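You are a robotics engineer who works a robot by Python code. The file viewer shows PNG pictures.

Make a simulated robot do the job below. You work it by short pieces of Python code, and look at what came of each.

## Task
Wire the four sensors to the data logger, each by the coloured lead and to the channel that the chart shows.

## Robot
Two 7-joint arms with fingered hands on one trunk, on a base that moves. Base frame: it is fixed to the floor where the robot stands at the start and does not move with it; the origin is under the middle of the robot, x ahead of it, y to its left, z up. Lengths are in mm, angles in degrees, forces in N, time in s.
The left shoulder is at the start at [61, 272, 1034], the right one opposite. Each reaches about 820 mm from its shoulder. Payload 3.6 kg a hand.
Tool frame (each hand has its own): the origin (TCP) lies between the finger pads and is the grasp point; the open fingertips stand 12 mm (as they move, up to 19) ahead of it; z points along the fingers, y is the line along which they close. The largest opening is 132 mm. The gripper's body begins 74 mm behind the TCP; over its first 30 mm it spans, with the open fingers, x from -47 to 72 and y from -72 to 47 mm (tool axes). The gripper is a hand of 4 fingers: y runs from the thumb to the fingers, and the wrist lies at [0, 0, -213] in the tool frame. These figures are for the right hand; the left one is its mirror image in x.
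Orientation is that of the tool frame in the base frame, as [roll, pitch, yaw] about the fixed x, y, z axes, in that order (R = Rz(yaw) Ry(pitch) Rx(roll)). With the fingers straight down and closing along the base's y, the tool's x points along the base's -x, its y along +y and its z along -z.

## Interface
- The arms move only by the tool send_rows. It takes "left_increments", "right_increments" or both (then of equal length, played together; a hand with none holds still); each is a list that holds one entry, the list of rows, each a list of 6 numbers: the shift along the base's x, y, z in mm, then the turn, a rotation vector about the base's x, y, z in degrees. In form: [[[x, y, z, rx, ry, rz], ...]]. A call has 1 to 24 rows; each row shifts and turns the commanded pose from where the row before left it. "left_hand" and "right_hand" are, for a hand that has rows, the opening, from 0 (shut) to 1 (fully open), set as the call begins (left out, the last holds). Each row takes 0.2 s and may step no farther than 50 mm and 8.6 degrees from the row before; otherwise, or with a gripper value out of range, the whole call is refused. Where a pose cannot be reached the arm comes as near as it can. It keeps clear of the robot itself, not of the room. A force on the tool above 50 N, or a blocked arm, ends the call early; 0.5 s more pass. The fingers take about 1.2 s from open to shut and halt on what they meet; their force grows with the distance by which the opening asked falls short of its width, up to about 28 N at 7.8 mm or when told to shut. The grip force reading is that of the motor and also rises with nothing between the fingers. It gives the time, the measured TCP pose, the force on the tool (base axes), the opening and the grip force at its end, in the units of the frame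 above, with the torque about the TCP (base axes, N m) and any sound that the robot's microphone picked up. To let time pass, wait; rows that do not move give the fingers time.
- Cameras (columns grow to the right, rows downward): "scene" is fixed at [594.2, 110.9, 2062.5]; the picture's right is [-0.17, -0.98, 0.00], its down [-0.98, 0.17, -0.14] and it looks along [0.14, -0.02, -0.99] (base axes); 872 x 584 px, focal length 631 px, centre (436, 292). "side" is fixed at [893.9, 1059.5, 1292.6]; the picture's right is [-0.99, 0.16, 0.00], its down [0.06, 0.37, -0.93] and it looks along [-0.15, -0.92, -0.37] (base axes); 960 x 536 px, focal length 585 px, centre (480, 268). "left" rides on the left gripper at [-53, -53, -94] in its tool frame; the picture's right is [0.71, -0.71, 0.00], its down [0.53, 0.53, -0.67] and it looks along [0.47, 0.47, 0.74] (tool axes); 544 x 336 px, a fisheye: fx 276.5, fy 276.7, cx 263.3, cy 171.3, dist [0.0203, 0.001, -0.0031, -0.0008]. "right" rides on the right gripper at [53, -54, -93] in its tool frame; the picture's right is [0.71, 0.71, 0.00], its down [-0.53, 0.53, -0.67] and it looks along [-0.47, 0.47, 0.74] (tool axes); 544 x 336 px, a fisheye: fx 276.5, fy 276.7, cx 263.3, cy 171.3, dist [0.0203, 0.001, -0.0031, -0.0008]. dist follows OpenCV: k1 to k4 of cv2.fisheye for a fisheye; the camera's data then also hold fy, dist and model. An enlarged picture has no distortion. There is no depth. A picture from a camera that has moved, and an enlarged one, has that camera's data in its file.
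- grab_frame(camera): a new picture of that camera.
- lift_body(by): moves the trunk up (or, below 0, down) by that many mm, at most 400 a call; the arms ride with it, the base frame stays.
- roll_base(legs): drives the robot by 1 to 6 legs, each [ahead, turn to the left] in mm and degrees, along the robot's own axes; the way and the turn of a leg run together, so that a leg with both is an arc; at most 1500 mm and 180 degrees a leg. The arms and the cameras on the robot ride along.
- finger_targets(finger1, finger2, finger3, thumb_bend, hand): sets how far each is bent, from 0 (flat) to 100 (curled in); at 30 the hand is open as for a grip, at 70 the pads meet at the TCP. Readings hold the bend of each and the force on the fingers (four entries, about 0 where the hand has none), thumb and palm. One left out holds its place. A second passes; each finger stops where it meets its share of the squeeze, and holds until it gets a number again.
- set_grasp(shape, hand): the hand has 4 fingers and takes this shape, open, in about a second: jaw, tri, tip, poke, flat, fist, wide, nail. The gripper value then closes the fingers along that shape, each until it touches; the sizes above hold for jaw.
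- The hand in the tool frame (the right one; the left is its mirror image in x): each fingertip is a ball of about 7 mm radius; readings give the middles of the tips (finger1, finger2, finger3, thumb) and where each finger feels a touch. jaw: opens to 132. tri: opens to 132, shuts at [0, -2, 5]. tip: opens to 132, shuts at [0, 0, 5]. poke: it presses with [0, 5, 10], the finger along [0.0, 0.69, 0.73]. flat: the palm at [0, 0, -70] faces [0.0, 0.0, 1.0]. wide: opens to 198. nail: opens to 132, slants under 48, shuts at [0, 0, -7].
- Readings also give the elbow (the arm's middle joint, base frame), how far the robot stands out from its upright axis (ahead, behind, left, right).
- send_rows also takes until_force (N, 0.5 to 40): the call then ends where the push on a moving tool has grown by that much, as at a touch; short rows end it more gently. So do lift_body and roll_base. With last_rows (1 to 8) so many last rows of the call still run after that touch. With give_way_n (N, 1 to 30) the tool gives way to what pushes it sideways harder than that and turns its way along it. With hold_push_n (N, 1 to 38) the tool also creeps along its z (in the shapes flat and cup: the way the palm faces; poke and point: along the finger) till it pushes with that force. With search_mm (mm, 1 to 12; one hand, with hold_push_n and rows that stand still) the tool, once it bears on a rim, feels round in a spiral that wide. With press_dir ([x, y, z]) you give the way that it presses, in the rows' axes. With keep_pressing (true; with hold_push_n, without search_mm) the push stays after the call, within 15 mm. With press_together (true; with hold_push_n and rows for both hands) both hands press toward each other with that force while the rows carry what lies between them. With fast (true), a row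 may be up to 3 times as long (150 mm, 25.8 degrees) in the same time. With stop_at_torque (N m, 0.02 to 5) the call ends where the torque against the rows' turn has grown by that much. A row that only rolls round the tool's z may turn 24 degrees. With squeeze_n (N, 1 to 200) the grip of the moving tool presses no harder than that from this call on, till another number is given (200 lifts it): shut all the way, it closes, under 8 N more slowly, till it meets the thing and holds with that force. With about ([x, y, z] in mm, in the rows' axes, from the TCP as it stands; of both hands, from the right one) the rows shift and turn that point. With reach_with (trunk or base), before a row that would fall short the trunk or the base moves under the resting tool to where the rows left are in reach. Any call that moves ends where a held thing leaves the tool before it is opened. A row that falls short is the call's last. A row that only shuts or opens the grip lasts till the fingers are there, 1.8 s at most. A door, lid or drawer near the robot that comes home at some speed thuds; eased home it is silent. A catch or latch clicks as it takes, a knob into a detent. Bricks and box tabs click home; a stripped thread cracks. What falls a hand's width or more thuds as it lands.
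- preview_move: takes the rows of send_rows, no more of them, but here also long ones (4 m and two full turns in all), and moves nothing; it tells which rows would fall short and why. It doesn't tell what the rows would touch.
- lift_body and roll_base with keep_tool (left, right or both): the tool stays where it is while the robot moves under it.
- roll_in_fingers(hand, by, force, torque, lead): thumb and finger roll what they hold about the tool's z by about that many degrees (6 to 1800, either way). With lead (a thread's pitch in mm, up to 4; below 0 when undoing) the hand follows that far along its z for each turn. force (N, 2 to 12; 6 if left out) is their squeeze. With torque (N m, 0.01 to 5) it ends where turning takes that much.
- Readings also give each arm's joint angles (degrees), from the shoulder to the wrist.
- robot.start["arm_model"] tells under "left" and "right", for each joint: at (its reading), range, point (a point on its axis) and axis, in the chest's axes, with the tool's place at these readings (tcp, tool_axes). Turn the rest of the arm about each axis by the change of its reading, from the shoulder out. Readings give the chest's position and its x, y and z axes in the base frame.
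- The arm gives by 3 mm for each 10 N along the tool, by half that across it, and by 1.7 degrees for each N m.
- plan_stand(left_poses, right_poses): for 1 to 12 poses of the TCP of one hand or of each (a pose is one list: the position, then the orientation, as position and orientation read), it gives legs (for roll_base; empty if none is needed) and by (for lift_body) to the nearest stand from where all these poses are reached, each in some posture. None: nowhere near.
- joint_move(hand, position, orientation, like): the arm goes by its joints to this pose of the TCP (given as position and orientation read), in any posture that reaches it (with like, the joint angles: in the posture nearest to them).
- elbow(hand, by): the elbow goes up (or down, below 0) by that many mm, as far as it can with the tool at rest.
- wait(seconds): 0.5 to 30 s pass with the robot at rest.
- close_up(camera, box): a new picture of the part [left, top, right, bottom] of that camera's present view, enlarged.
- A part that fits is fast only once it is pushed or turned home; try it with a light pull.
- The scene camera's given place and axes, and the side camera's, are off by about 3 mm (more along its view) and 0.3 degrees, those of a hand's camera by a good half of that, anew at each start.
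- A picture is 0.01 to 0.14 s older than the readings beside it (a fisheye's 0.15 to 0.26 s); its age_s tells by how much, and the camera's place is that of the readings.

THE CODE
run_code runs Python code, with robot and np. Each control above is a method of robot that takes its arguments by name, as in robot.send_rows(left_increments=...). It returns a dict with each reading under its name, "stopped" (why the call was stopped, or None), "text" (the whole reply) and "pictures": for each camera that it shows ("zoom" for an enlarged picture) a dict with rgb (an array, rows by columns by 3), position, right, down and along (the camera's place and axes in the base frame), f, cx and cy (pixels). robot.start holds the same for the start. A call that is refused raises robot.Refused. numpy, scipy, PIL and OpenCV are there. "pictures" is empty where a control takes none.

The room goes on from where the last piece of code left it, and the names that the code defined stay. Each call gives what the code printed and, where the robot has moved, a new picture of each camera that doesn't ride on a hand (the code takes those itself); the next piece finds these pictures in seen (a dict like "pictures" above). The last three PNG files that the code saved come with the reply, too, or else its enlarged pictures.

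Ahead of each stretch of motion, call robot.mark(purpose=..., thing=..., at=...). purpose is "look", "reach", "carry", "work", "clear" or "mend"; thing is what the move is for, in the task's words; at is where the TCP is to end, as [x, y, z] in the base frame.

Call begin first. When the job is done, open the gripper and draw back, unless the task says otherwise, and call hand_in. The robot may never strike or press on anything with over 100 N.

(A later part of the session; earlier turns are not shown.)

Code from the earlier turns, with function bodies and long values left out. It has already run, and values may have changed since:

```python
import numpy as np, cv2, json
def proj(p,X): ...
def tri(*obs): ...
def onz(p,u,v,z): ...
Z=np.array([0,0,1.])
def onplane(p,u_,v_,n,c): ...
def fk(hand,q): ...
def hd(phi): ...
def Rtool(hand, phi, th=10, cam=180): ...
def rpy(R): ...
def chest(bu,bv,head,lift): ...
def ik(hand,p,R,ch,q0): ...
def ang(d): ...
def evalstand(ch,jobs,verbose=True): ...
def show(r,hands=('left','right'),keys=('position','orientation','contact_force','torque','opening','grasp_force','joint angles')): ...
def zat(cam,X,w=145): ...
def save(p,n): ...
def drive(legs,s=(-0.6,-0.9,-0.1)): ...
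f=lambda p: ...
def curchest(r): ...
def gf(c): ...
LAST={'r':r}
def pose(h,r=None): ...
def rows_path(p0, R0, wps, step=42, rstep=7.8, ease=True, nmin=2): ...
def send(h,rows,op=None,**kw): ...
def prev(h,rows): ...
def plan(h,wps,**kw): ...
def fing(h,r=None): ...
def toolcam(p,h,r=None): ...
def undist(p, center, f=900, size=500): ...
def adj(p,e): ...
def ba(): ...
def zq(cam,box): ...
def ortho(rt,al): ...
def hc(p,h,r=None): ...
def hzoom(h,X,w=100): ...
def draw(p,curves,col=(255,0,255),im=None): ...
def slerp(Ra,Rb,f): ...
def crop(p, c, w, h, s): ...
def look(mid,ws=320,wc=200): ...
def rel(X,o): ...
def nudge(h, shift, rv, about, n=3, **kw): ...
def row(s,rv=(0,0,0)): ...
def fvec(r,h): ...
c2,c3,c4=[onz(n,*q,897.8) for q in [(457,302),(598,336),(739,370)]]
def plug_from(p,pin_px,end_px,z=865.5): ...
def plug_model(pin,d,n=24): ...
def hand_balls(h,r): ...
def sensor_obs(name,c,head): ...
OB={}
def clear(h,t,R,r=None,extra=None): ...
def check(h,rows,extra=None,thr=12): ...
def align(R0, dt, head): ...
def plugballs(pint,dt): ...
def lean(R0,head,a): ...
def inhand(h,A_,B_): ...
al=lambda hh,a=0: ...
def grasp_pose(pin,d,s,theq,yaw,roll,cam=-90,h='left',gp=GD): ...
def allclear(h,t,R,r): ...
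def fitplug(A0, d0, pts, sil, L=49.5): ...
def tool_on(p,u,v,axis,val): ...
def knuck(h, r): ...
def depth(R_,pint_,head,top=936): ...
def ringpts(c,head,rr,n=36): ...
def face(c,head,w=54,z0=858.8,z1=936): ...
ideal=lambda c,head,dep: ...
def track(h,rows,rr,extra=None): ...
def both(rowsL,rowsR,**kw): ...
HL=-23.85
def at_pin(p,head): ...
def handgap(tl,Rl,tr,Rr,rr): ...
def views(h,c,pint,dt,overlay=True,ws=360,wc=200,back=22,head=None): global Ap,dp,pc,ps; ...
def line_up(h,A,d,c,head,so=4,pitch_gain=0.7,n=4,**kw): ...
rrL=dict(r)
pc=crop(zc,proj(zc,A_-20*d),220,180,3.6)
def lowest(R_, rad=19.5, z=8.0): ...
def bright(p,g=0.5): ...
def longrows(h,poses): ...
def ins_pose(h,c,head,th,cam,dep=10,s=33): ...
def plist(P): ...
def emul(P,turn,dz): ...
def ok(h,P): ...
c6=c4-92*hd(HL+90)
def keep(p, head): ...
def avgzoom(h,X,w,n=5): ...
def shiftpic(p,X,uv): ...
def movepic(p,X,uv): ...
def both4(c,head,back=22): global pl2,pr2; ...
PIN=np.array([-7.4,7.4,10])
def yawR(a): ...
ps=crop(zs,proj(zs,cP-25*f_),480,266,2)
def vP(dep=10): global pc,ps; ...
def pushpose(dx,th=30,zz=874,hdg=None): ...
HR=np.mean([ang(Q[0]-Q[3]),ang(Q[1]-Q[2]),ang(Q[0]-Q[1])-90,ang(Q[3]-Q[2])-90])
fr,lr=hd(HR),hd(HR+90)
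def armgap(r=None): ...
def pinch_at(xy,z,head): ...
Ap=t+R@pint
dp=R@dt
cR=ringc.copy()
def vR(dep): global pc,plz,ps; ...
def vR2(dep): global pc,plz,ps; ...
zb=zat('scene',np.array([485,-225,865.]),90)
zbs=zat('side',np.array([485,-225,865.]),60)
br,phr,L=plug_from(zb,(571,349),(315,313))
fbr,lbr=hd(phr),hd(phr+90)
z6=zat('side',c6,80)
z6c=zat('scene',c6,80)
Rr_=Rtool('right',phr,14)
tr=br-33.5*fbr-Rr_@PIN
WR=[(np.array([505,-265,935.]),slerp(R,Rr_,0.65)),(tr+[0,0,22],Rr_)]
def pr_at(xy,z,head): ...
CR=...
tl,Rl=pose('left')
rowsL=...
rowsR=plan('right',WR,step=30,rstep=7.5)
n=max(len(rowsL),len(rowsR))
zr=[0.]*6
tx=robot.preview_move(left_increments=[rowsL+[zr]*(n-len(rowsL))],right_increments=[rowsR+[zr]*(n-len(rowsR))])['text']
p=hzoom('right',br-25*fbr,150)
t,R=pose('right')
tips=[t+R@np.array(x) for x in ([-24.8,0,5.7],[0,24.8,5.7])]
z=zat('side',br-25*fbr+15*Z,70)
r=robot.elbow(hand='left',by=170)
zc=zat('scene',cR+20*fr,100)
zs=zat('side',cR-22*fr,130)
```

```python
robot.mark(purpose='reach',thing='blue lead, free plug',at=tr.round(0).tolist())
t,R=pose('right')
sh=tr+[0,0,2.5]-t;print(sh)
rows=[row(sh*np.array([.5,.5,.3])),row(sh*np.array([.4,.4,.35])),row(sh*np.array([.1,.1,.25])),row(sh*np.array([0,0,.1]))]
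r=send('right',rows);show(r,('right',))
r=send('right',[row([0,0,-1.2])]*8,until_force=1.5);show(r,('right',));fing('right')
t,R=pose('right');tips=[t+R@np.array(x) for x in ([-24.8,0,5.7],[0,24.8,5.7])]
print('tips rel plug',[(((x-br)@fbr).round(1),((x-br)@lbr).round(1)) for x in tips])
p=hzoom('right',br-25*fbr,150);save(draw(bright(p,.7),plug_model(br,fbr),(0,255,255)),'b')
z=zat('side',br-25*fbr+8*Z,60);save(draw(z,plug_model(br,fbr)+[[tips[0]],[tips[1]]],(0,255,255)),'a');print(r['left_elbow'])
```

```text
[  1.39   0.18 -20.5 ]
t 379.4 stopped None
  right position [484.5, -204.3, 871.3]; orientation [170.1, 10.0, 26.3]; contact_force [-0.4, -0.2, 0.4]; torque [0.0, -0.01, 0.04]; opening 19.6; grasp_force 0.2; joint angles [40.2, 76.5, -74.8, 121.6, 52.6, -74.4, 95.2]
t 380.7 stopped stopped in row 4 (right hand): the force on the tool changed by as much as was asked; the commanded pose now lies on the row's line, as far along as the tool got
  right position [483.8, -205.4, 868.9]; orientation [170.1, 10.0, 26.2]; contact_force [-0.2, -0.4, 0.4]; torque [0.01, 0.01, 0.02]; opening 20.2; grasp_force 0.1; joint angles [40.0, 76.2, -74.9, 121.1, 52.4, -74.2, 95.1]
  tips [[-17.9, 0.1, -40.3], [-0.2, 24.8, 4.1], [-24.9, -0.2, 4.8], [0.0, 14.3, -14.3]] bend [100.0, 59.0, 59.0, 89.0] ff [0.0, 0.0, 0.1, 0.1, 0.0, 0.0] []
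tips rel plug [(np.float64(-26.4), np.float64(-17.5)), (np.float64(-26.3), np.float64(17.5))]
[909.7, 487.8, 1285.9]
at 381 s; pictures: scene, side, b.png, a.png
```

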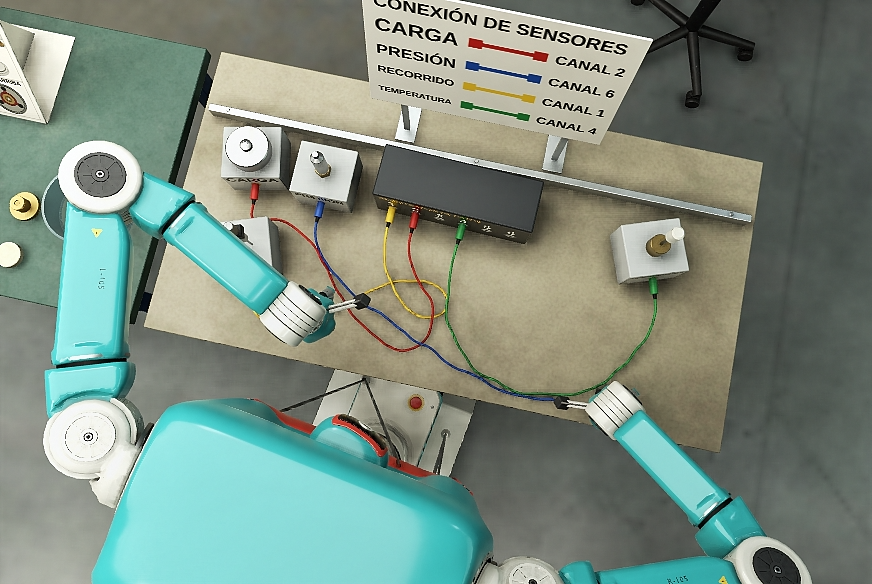

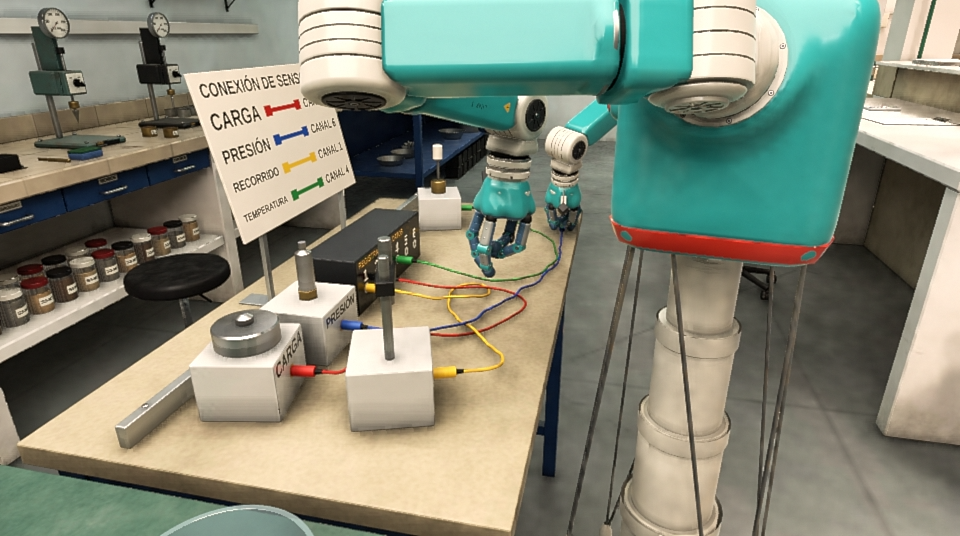

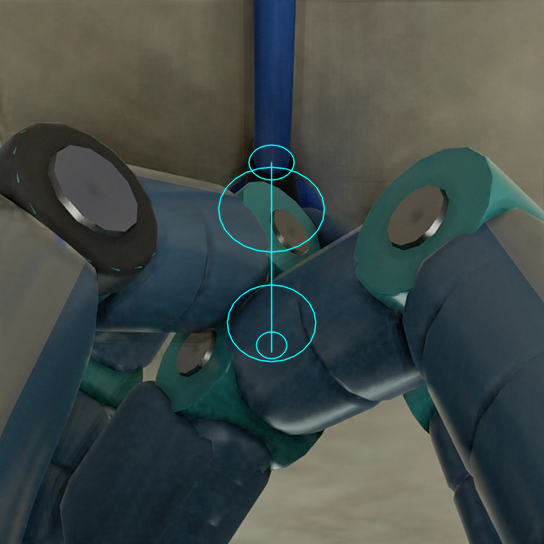

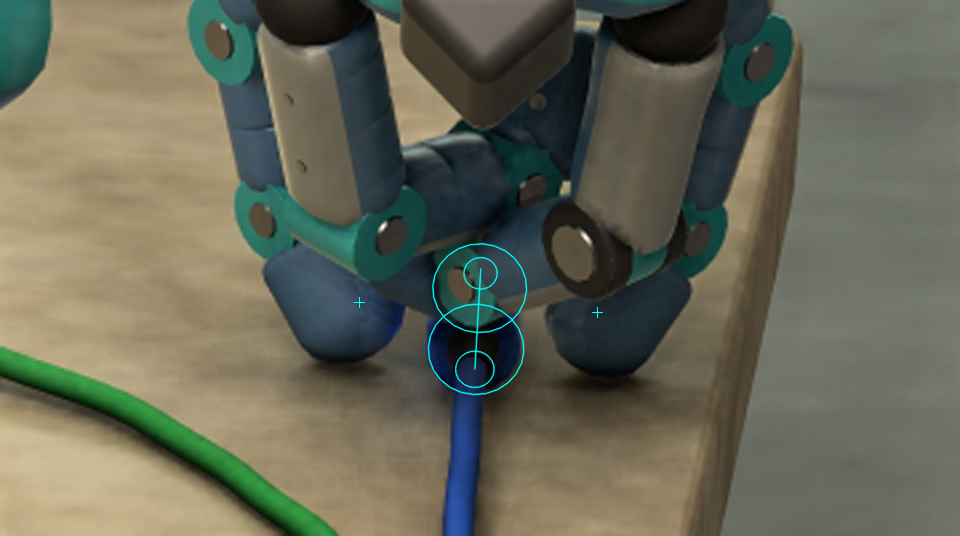

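```python
r=send('right',[row(1.3*Z-0.4*fbr),row(0.9*Z-0.3*fbr)])
r=robot.finger_targets(finger2=72,finger3=72,hand='right');LAST['r']=r;show(r,('right',));fing('right')
robot.mark(purpose='carry',thing='blue lead plug to CANAL 6',at=ins_pose('right',c6,HL,14,180,dep=-15)[0].round(0).tolist())
r=send('right',[row([0,0,2]),row([0,0,3]),row([0,0,4]),row([0,0,3])])
show(r,('right',));fing('right')
p=hzoom('right',br-25*fbr+10*Z,150);save(draw(bright(p,.7),plug_model(br+10*Z,fbr),(0,255,255)),'b')
z=zat('side',br-25*fbr+15*Z,60);save(draw(z,plug_model(br+10*Z,fbr),(0,255,255)),'a')
zc=zat('scene',br-25*fbr,90);save(draw(zc,plug_model(br+10*Z,fbr),(0,255,255)),'c')
```

```text
t 382.6 stopped None
  right position [486.0, -204.3, 874.7]; orientation [169.4, 10.0, 25.9]; contact_force [-1.8, -1.9, 7.2]; torque [-0.12, 0.02, 0.0]; opening 20.5; grasp_force 7.6; joint angles [40.3, 76.5, -74.6, 121.8, 52.4, -74.8, 95.5]
  tips [[-17.9, 0.1, -40.3], [0.3, 17.2, 10.2], [-16.6, -0.4, 9.3], [0.0, 14.3, -14.3]] bend [100.0, 62.0, 63.0, 88.0] ff [0.0, 8.5, 7.2, 0.0, 0.0, 0.1] [('right_touch', [None, [-0.2, 15.4, 12.8], [-13.0, 2.4, 11.0], None])]
t 383.9 stopped None
  right position [483.9, -202.7, 884.1]; orientation [170.0, 10.0, 26.2]; contact_force [0.2, 0.5, 0.2]; torque [0.01, 0.0, -0.02]; opening 19.4; grasp_force 6.0; joint angles [40.9, 77.6, -74.0, 123.2, 53.9, -75.5, 95.2]
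  tips [[-17.9, 0.1, -40.3], [0.3, 16.8, 9.4], [-15.1, 0.2, 9.4], [0.6, 13.5, -14.9]] bend [100.0, 62.0, 63.0, 89.0] ff [0.0, 5.9, 5.8, 0.0, 0.0, 0.0] [('right_touch', [None, [-3.1, 12.3, 9.6], [-12.2, 2.6, 10.3], None])]
at 384 s; pictures: scene, side, b.png, a.png, c.png
```

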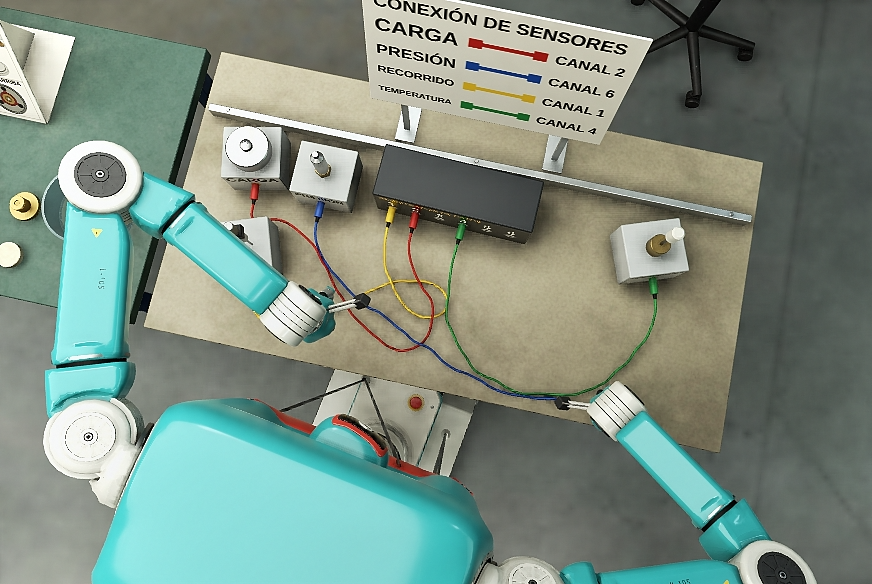

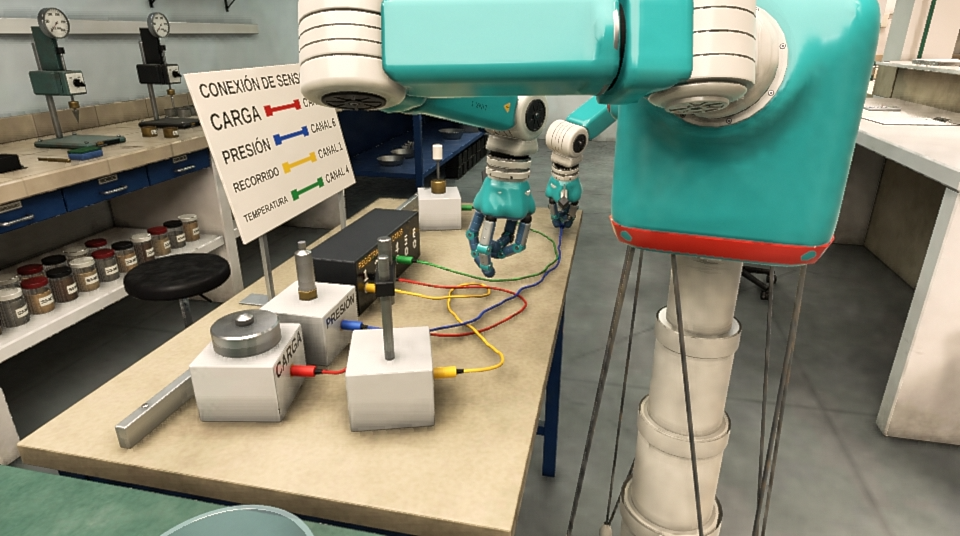

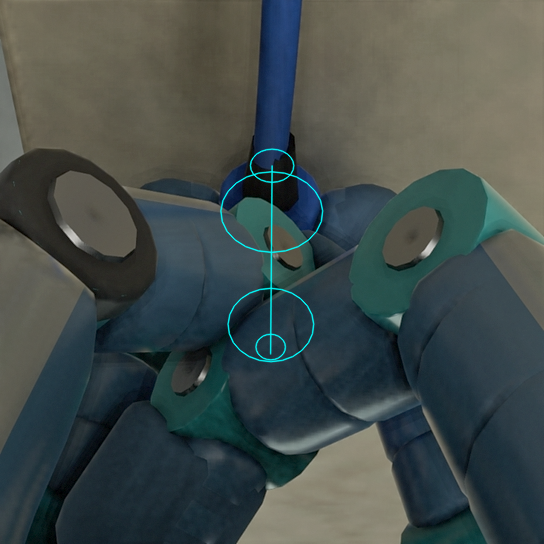

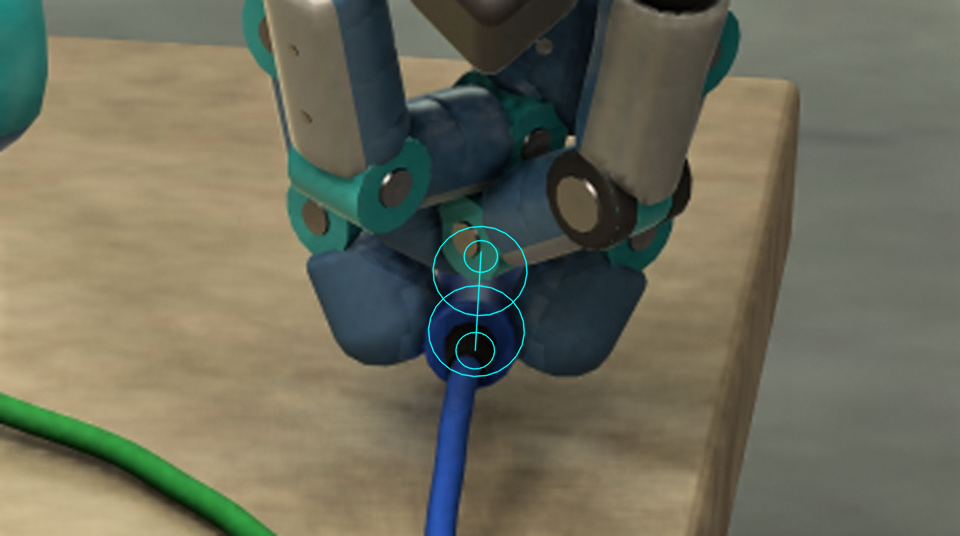

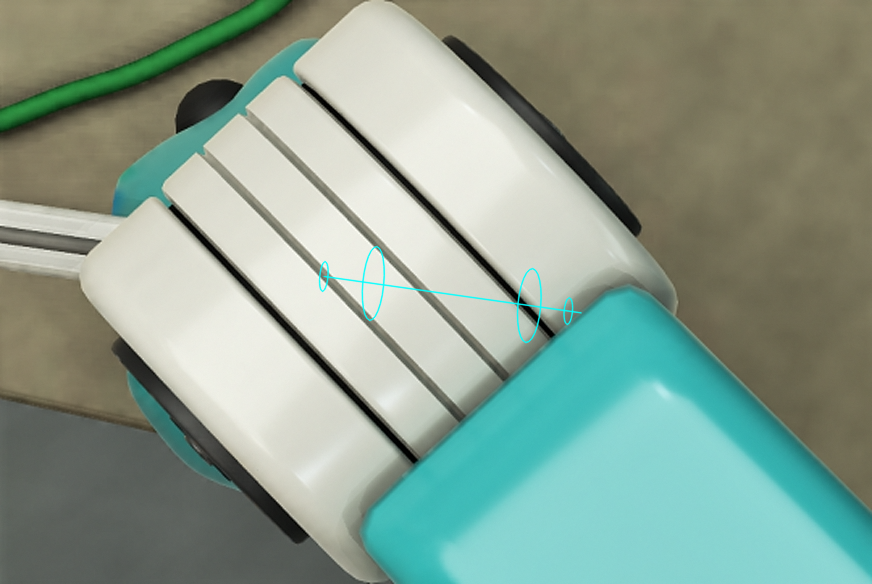

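```python
r=LAST['r'];show(r);fing('right');print(r['right_elbow'] if 'right_elbow' in r else [k for k in r])
t,R=pose('right')
print(br,fbr,lbr)
A=br+9*Z
zs=zat('side',A-25*fbr,160);zc=zat('scene',A-25*fbr)
a=crop(zs,proj(zs,A-25*fbr),360,200,960/360);b=crop(zc,proj(zc,A-25*fbr),260,200,800/260)
save(draw(a,plug_model(A,fbr),(0,255,255)),'a');save(draw(b,plug_model(A,fbr),(0,255,255)),'b')
save(gf('scene'),'c')
print(OB)
```

```text
t 383.9 stopped None
  left position [735.9, 289.3, 991.0]; orientation [176.2, 3.5, 139.9]; contact_force [0.3, -0.2, -0.7]; torque [-0.01, -0.02, -0.03]; opening 37.2; grasp_force 0.1; joint angles [82.9, 45.1, -91.4, 136.3, -106.5, 79.4, 10.8]
  right position [483.9, -202.7, 884.1]; orientation [170.0, 10.0, 26.2]; contact_force [0.2, 0.5, 0.2]; torque [0.01, 0.0, -0.02]; opening 19.4; grasp_force 6.0; joint angles [40.9, 77.6, -74.0, 123.2, 53.9, -75.5, 95.2]
  tips [[-17.9, 0.1, -40.3], [0.3, 16.8, 9.4], [-15.1, 0.2, 9.4], [0.6, 13.5, -14.9]] bend [100.0, 62.0, 63.0, 89.0] ff [0.0, 5.9, 5.8, 0.0, 0.0, 0.0] [('right_touch', [None, [-3.1, 12.3, 9.6], [-12.2, 2.6, 10.3], None])]
[264.5, -252.0, 1223.7]
[ 470.01 -247.96  865.5 ] [-0.31 -0.95  0.  ] [ 0.95 -0.31  0.  ]
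{'rec': (array([896.02, 420.43]), np.float64(-2.400400421597834), array([49., 54.]), 858, 936), 'rec post': (array([897.07, 445.4 ]), np.float64(-2.400400421597834), array([7., 7.]), 936, 1068), 'rec probe': (array([895.1 , 398.44]), np.float64(-2.400400421597834), array([9., 9.]), 990, 1073), 'rec bar': (array([896.02, 420.43]), np.float64(-2.400400421597834), array([11., 36.]), 1025, 1046), 'rec rod': (array([895.1 , 398.44]), np.float64(-2.400400421597834), array([2.5, 2.5]), 936, 990), 'carga': (array([1069.74,  377.5 ]), -10.3, array([49., 54.]), 858, 936), 'disc': (array([1069.74,  377.5 ]), -10.3, array([35., 35.]), 936, 964), 'button': (array([1069.74,  377.5 ]), -10.3, array([11., 11.]), 936, 976), 'pres': (array([1008.84,  249.35]), -22.5, array([49., 54.]), 858, 936), 'col': (array([1008.84,  249.35]), -22.5, array([10.5, 10.5]), 936, 1012), 'temp': (array([ 761.4 , -324.34]), -2.9, array([49., 54.]), 858, 936), 'brass': (array([ 761.4 , -324.34]), -2.9, array([18., 18.]), 936, 968), 'trod': (array([ 761.4 , -324.34]), -2.9, array([11., 11.]), 936, 1053), 'logger': (array([927.35,  11.54]), -23.85, array([ 48., 150.]), 858, 957)}
at 384 s; pictures: a.png, b.png, c.png
```

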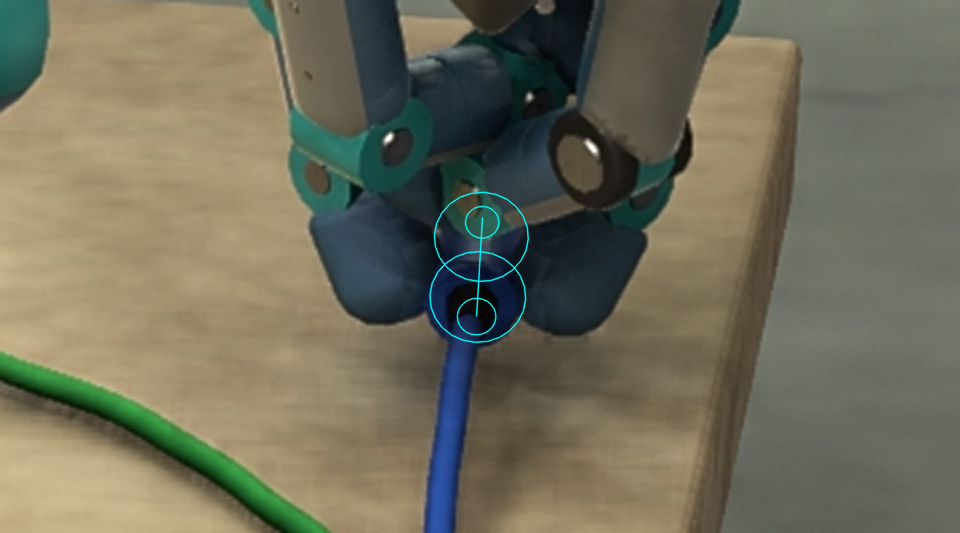

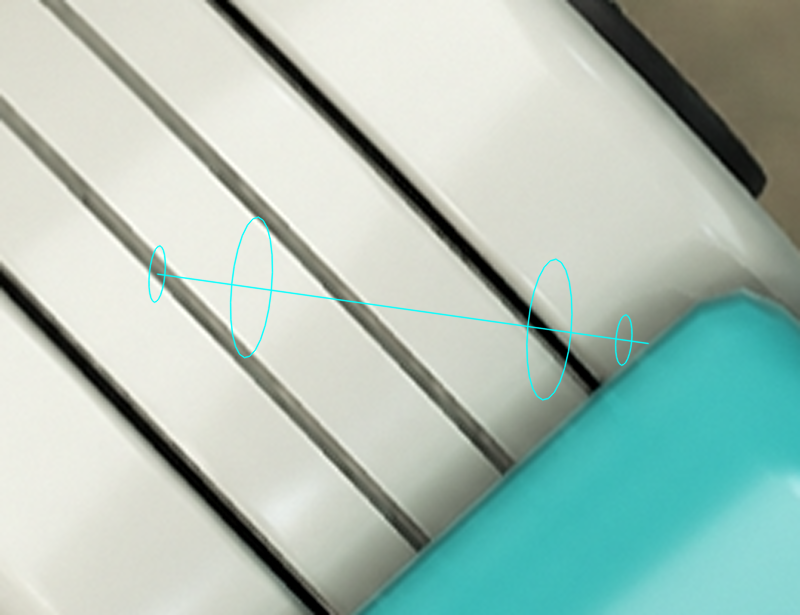

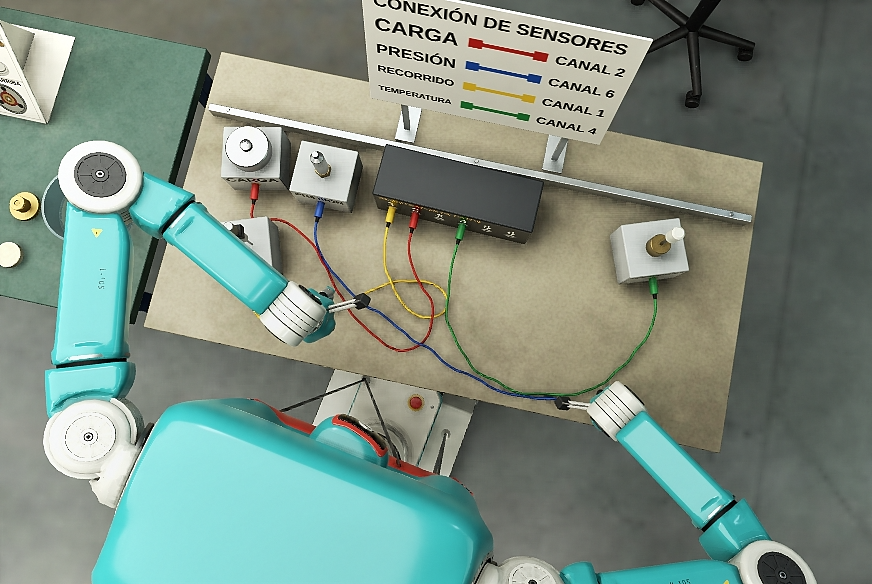

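```python
pint,dt=inhand('right',A,A-49.5*fbr);print(pint.round(1),dt.round(2))
f_,l_=hd(HL),hd(HL+90)
P=[pr_at((500,-215),905,-103),pr_at((570,-205),945,-85),pr_at((660,-170),955,-60),pr_at((735,-105),938,-38),at_pin(c6-40*f_+8*Z,HL),at_pin(c6-18*f_,HL)]
for p_,R_ in P: print(p_.round(0),(p_+R_@pint).round(0))
print(ok('right',P))
rows=plan('right',P,step=32,rstep=6.5);print(len(rows))
track('right',rows,r)
K=knuck('right',r);print(depth(P[-1][1],pint,HL,957))
```

```text
plug len 49.5 heading -107.9 pitch 0.0
[-30.3  31.3  20.8] [-0.69  0.69  0.24]
[ 503. -203.  912.] [ 493. -249.  902.]
[ 569. -192.  952.] [ 574. -240.  942.]
[ 654. -159.  962.] [ 678. -200.  952.]
[725. -97. 945.] [ 763. -126.  935.]
[757. -39. 915.] [800. -58. 906.]
[777. -48. 907.] [821. -67. 898.]
OK
15
(np.float64(17.7), array([ -8.,  45., -27.]))
at 384 s; pictures: scene, side
```

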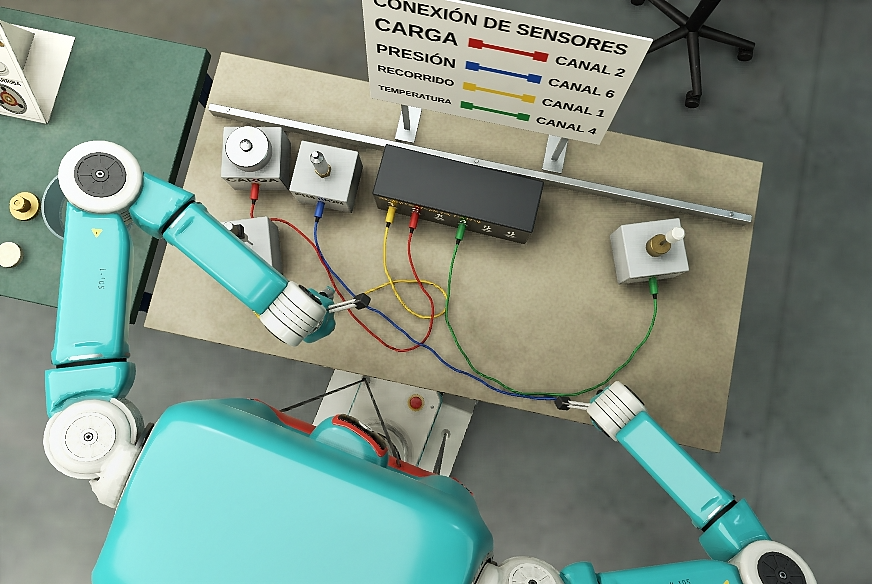

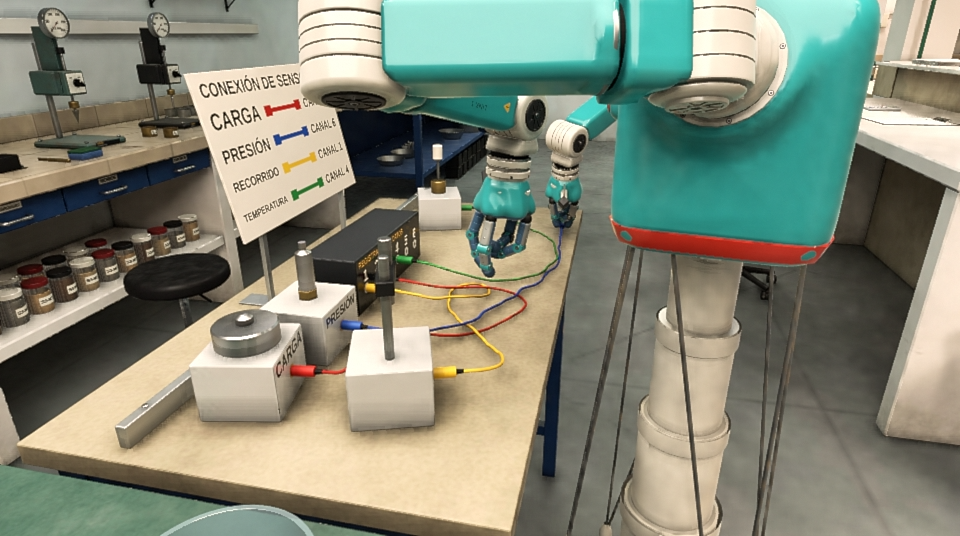

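```python
robot.mark(purpose='carry',thing='blue lead plug to channel 6 of the data logger',at=[float(x) for x in P[-1][0].round(0)])
r=send('right',rows);show(r,('right',));fing('right');print(r['right_elbow'])
views('right',c6,pint,dt,head=HL)
```

```text
t 387.2 stopped None
  right position [778.2, -49.0, 905.6]; orientation [170.1, 9.7, 110.2]; contact_force [-0.6, -0.1, -0.5]; torque [0.04, 0.02, 0.0]; opening 19.4; grasp_force 5.9; joint angles [66.5, 36.1, -79.8, 92.3, 60.2, -70.8, 22.1]
  tips [[-17.9, 0.1, -40.3], [0.3, 16.8, 9.4], [-15.1, 0.2, 9.4], [-0.8, 15.8, -15.0]] bend [100.0, 62.0, 63.0, 89.0] ff [0.0, 5.6, 5.7, 0.0, 0.0, 0.0] [('right_touch', [None, [-3.4, 13.4, 10.0], [-11.6, 3.0, 9.7], None])]
[497.5, -181.7, 1190.4]
pred rel [-16.7  -0.1  -2. ]
at 387 s; pictures: scene, side, a.png, b.png
```

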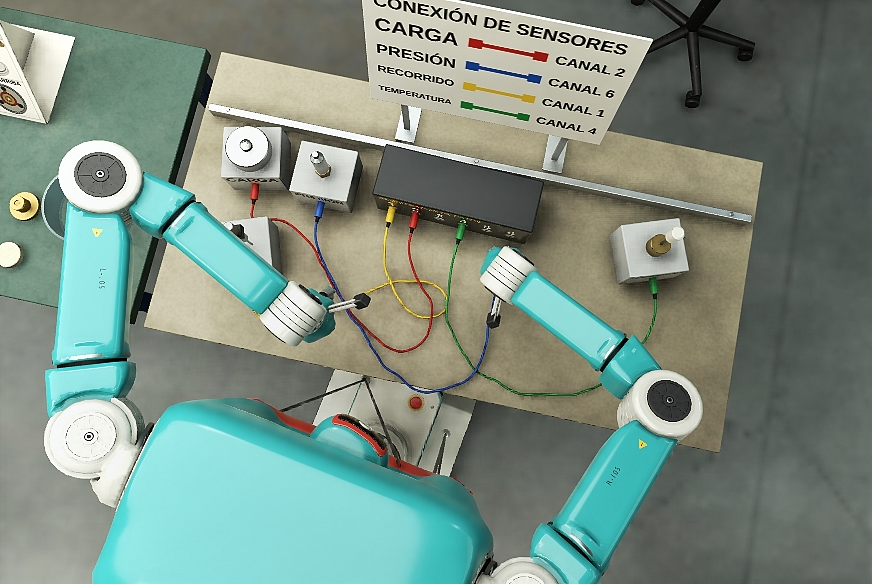

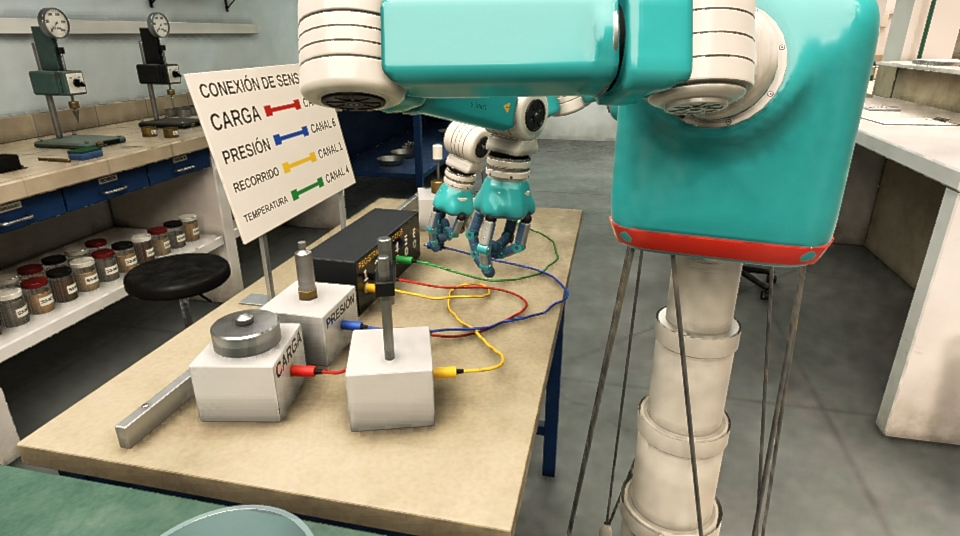

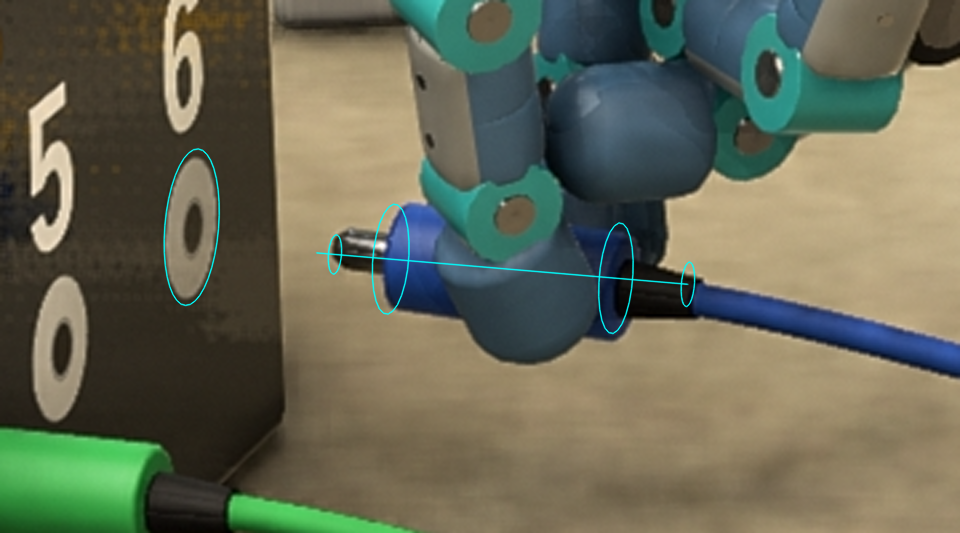

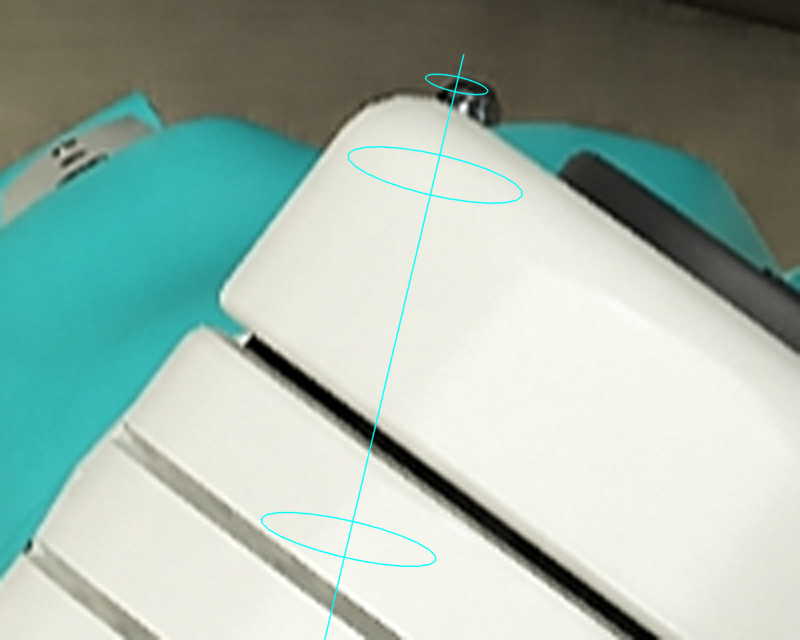

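```python
ph=hzoom('right',Ap-25*dp,110)
ov=plug_model(Ap,dp)+[ringpts(c6,HL,10)]
save(draw(ph,ov,(0,255,255)),'a')
print(proj(hc(gf('left'),'left'),Ap))
pl=hzoom('left',Ap-15*dp,90)
save(draw(pl,ov,(0,255,255)),'b')
save(ps,'c');print(ph['rgb'].shape,pl['rgb'].shape)
```

```text
[ 205.55 -266.12]
(544, 544, 3) (544, 544, 3)
at 387 s; pictures: a.png, b.png, c.png
```

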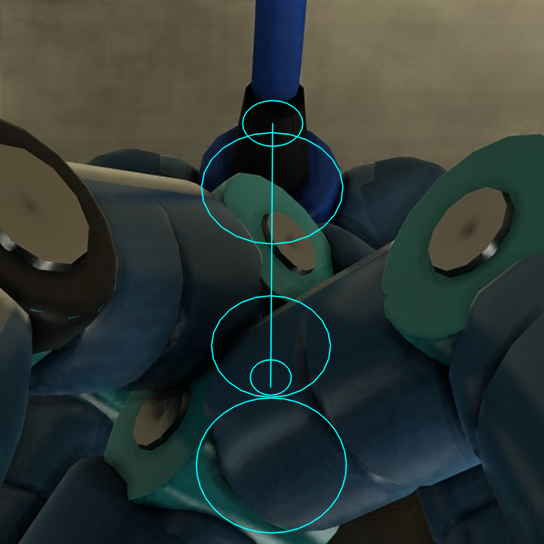

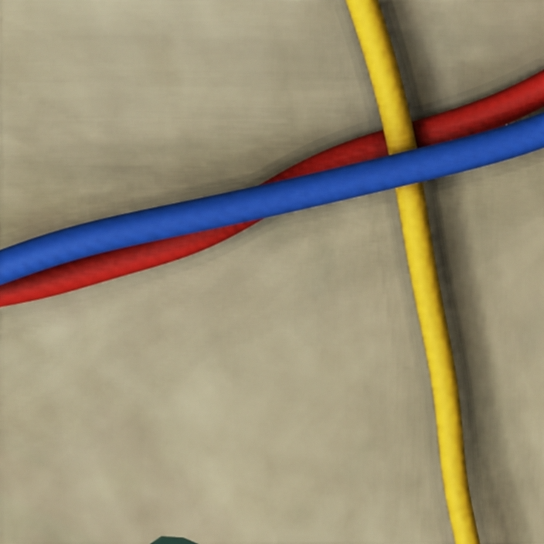

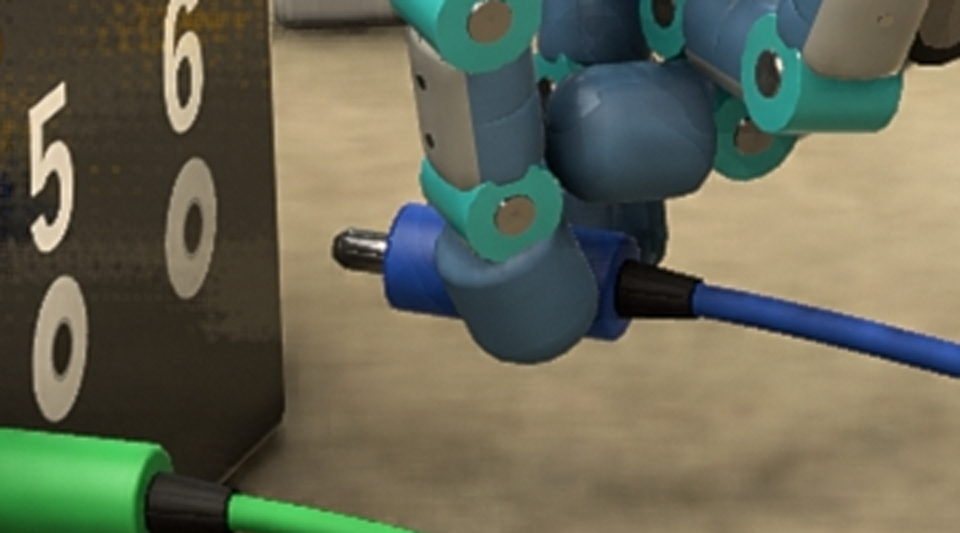

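```python
A,d=fitplug(Ap,dp,[(ps,332,247,0),(ps,697,298,49.5),(ps,622,286,40),(pc,475,75,0),(ph,273,104,49.5)],
 [(ps,425,205,7),(ps,420,312,7),(ps,610,231,7),(ps,600,337,7),(ph,200,180,7),(ph,341,185,7),(pc,499,105,2.5)])
print(rel(A,c6).round(1))
ov=plug_model(A,d)
save(draw(ps,ov+[ringpts(c6,HL,10)],(0,255,255)),'a');save(draw(ph,ov,(0,255,255)),'b')
zc=zat('scene',c6-10*f_);p2=crop(zc,proj(zc,c6-10*f_),300,240,800/300)
save(draw(p2,ov+[ringpts(c6,HL,10),ringpts(c6,HL,3)],(0,255,255)),'c')
```

```text
pin [820.  -68.2 896.3] heading -25.7 pitch 2.0 res [ 0.3 -0.   0.1 -0.  -0.1  0.2 -0.5  0.1 -0.1  0.2 -0.1  0.1 -0.   0.2 -0.1 -0.1 -0.3 -0.3 -0.3  0.   0.  -0.1]
[-17.9  -1.4  -1.5]
at 387 s; pictures: a.png, b.png, c.png
```

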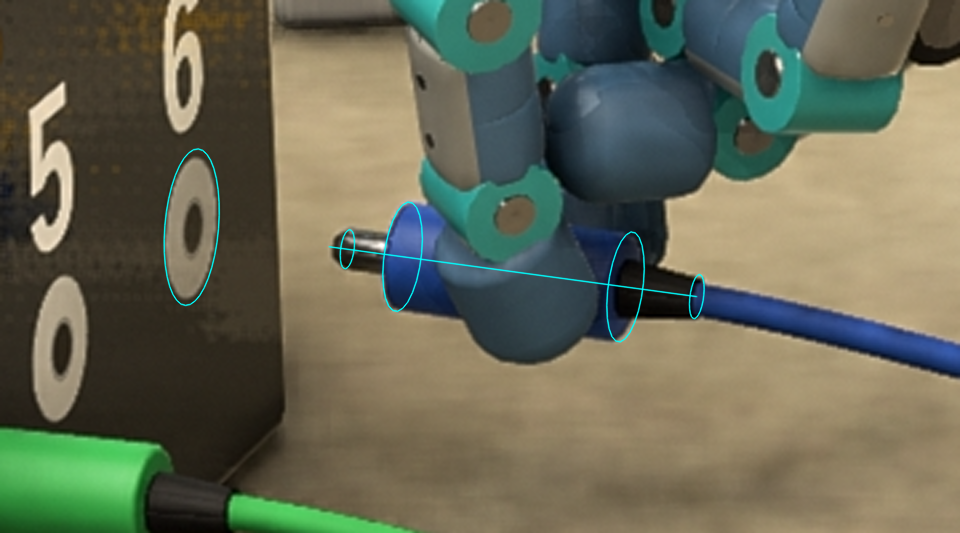

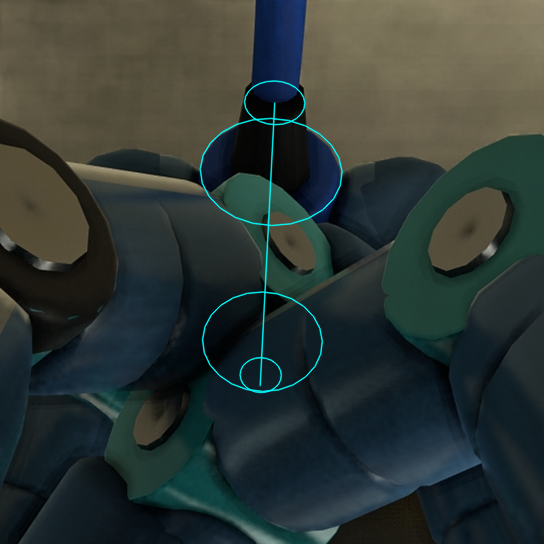

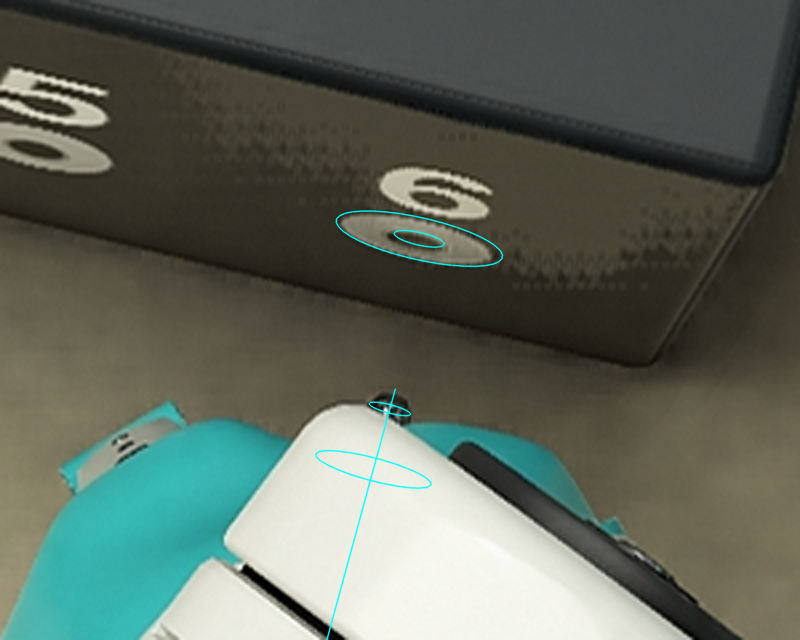

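```python
pint,dt=inhand('right',A,A-49.5*d);print(pint.round(1))
t,R=pose('right')
robot.mark(purpose='work',thing='push the blue plug into channel 6',at=[float(x) for x in (t+c6+10*f_-A).round(0)])
r=line_up('right',A,d,c6,HL,so=3.5);show(r,('right',));fing('right')
views('right',c6,pint,dt,head=HL)
```

```text
plug len 49.5 heading -25.7 pitch 2.0
[-30.4  29.6  20.1]
t 388.5 stopped None
  right position [791.3, -53.0, 908.3]; orientation [171.3, 8.9, 112.0]; contact_force [-0.3, 0.1, -0.3]; torque [0.03, 0.02, -0.02]; opening 19.5; grasp_force 5.8; joint angles [67.7, 34.5, -79.2, 87.6, 63.6, -70.7, 16.6]
  tips [[-17.9, 0.1, -40.3], [0.3, 16.8, 9.4], [-15.1, 0.2, 9.4], [-0.5, 14.5, -14.6]] bend [100.0, 62.0, 63.0, 89.0] ff [0.0, 5.6, 5.7, 0.0, 0.0, 0.0] [('right_touch', [None, [-2.9, 12.7, 10.6], [-12.2, 3.3, 10.2], None])]
pred rel [-4.6  1.5  0. ]
at 388 s; pictures: scene, side, a.png, b.png
```

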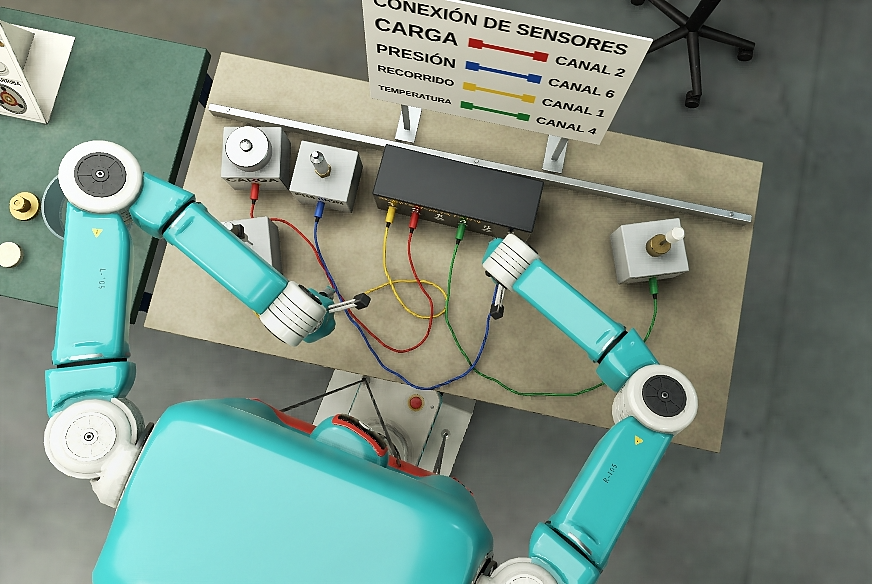

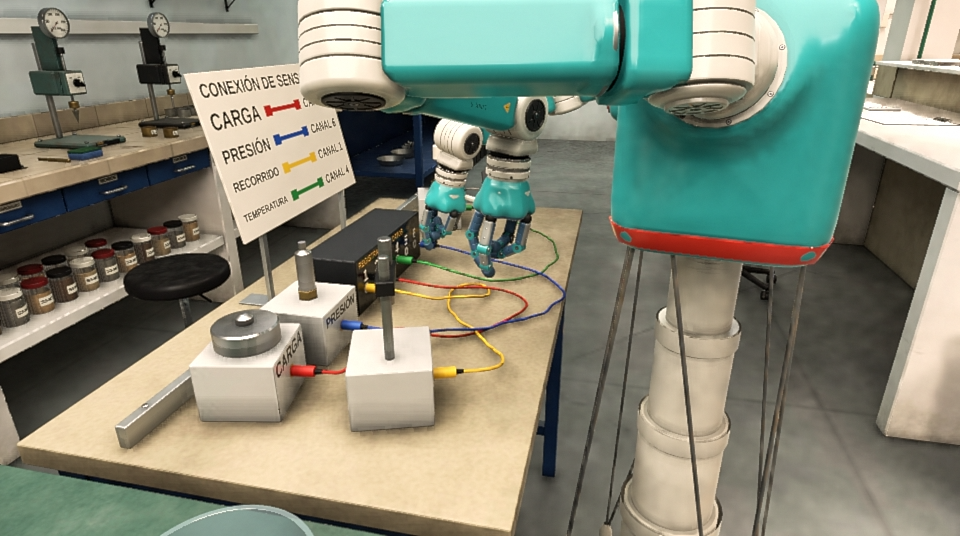

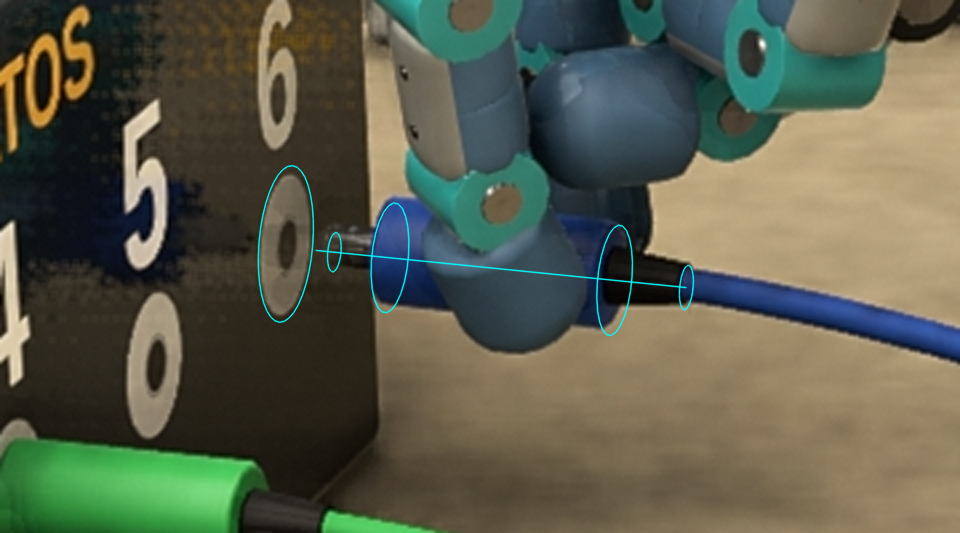

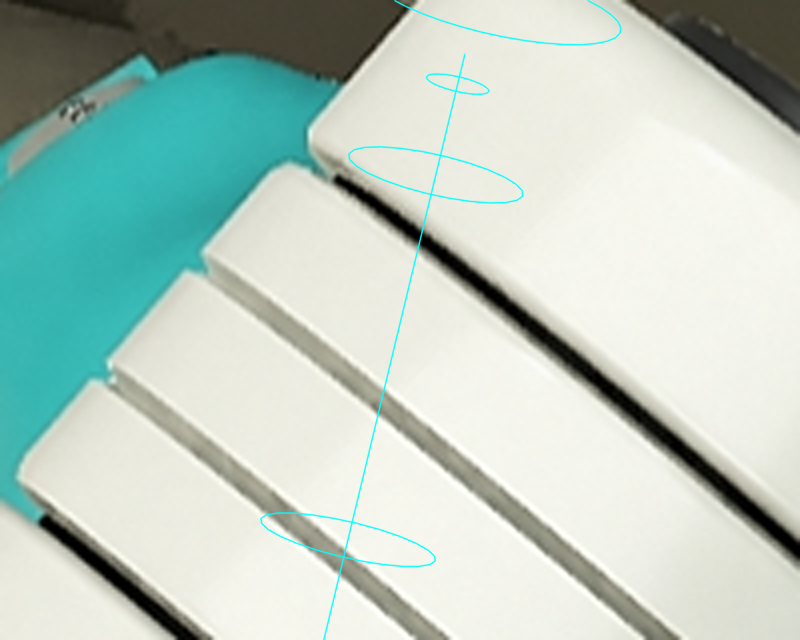

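```python
rows=[row(1.5*f_-0.15*Z)]*2+[row(1.5*f_)]*8
r=send('right',rows,until_force=7);show(r,('right',));fing('right');print(fvec(r,'right').round(1))
views('right',c6,pint,dt,head=HL)
save(draw(hzoom('right',Ap-35*dp,110),plug_model(Ap,dp),(0,255,255)),'b')
```

```text
t 391.1 stopped stopped in row 10 (right hand): the force on the tool changed by as much as was asked; the commanded pose now lies on the row's line, as far along as the tool got
  right position [801.2, -58.8, 908.4]; orientation [171.5, 8.8, 112.1]; contact_force [-2.5, 1.6, 0.0]; torque [0.02, 0.04, 0.0]; opening 20.4; grasp_force 7.2; joint angles [68.0, 33.2, -78.7, 84.1, 64.7, -70.4, 14.0]
  tips [[-17.9, 0.1, -40.3], [0.3, 16.8, 9.4], [-14.4, -0.1, 8.1], [-0.5, 14.1, -14.5]] bend [100.0, 62.0, 64.0, 88.0] ff [0.1, 7.2, 7.3, 0.0, 0.0, 0.0] [('right_touch', [None, [-2.7, 14.2, 9.7], [-11.4, 3.0, 9.5], None])]
[-2.9  0.5  0. ]
pred rel [ 6.8  0.2 -0. ]
at 391 s; pictures: scene, side, a.png, b.png
```

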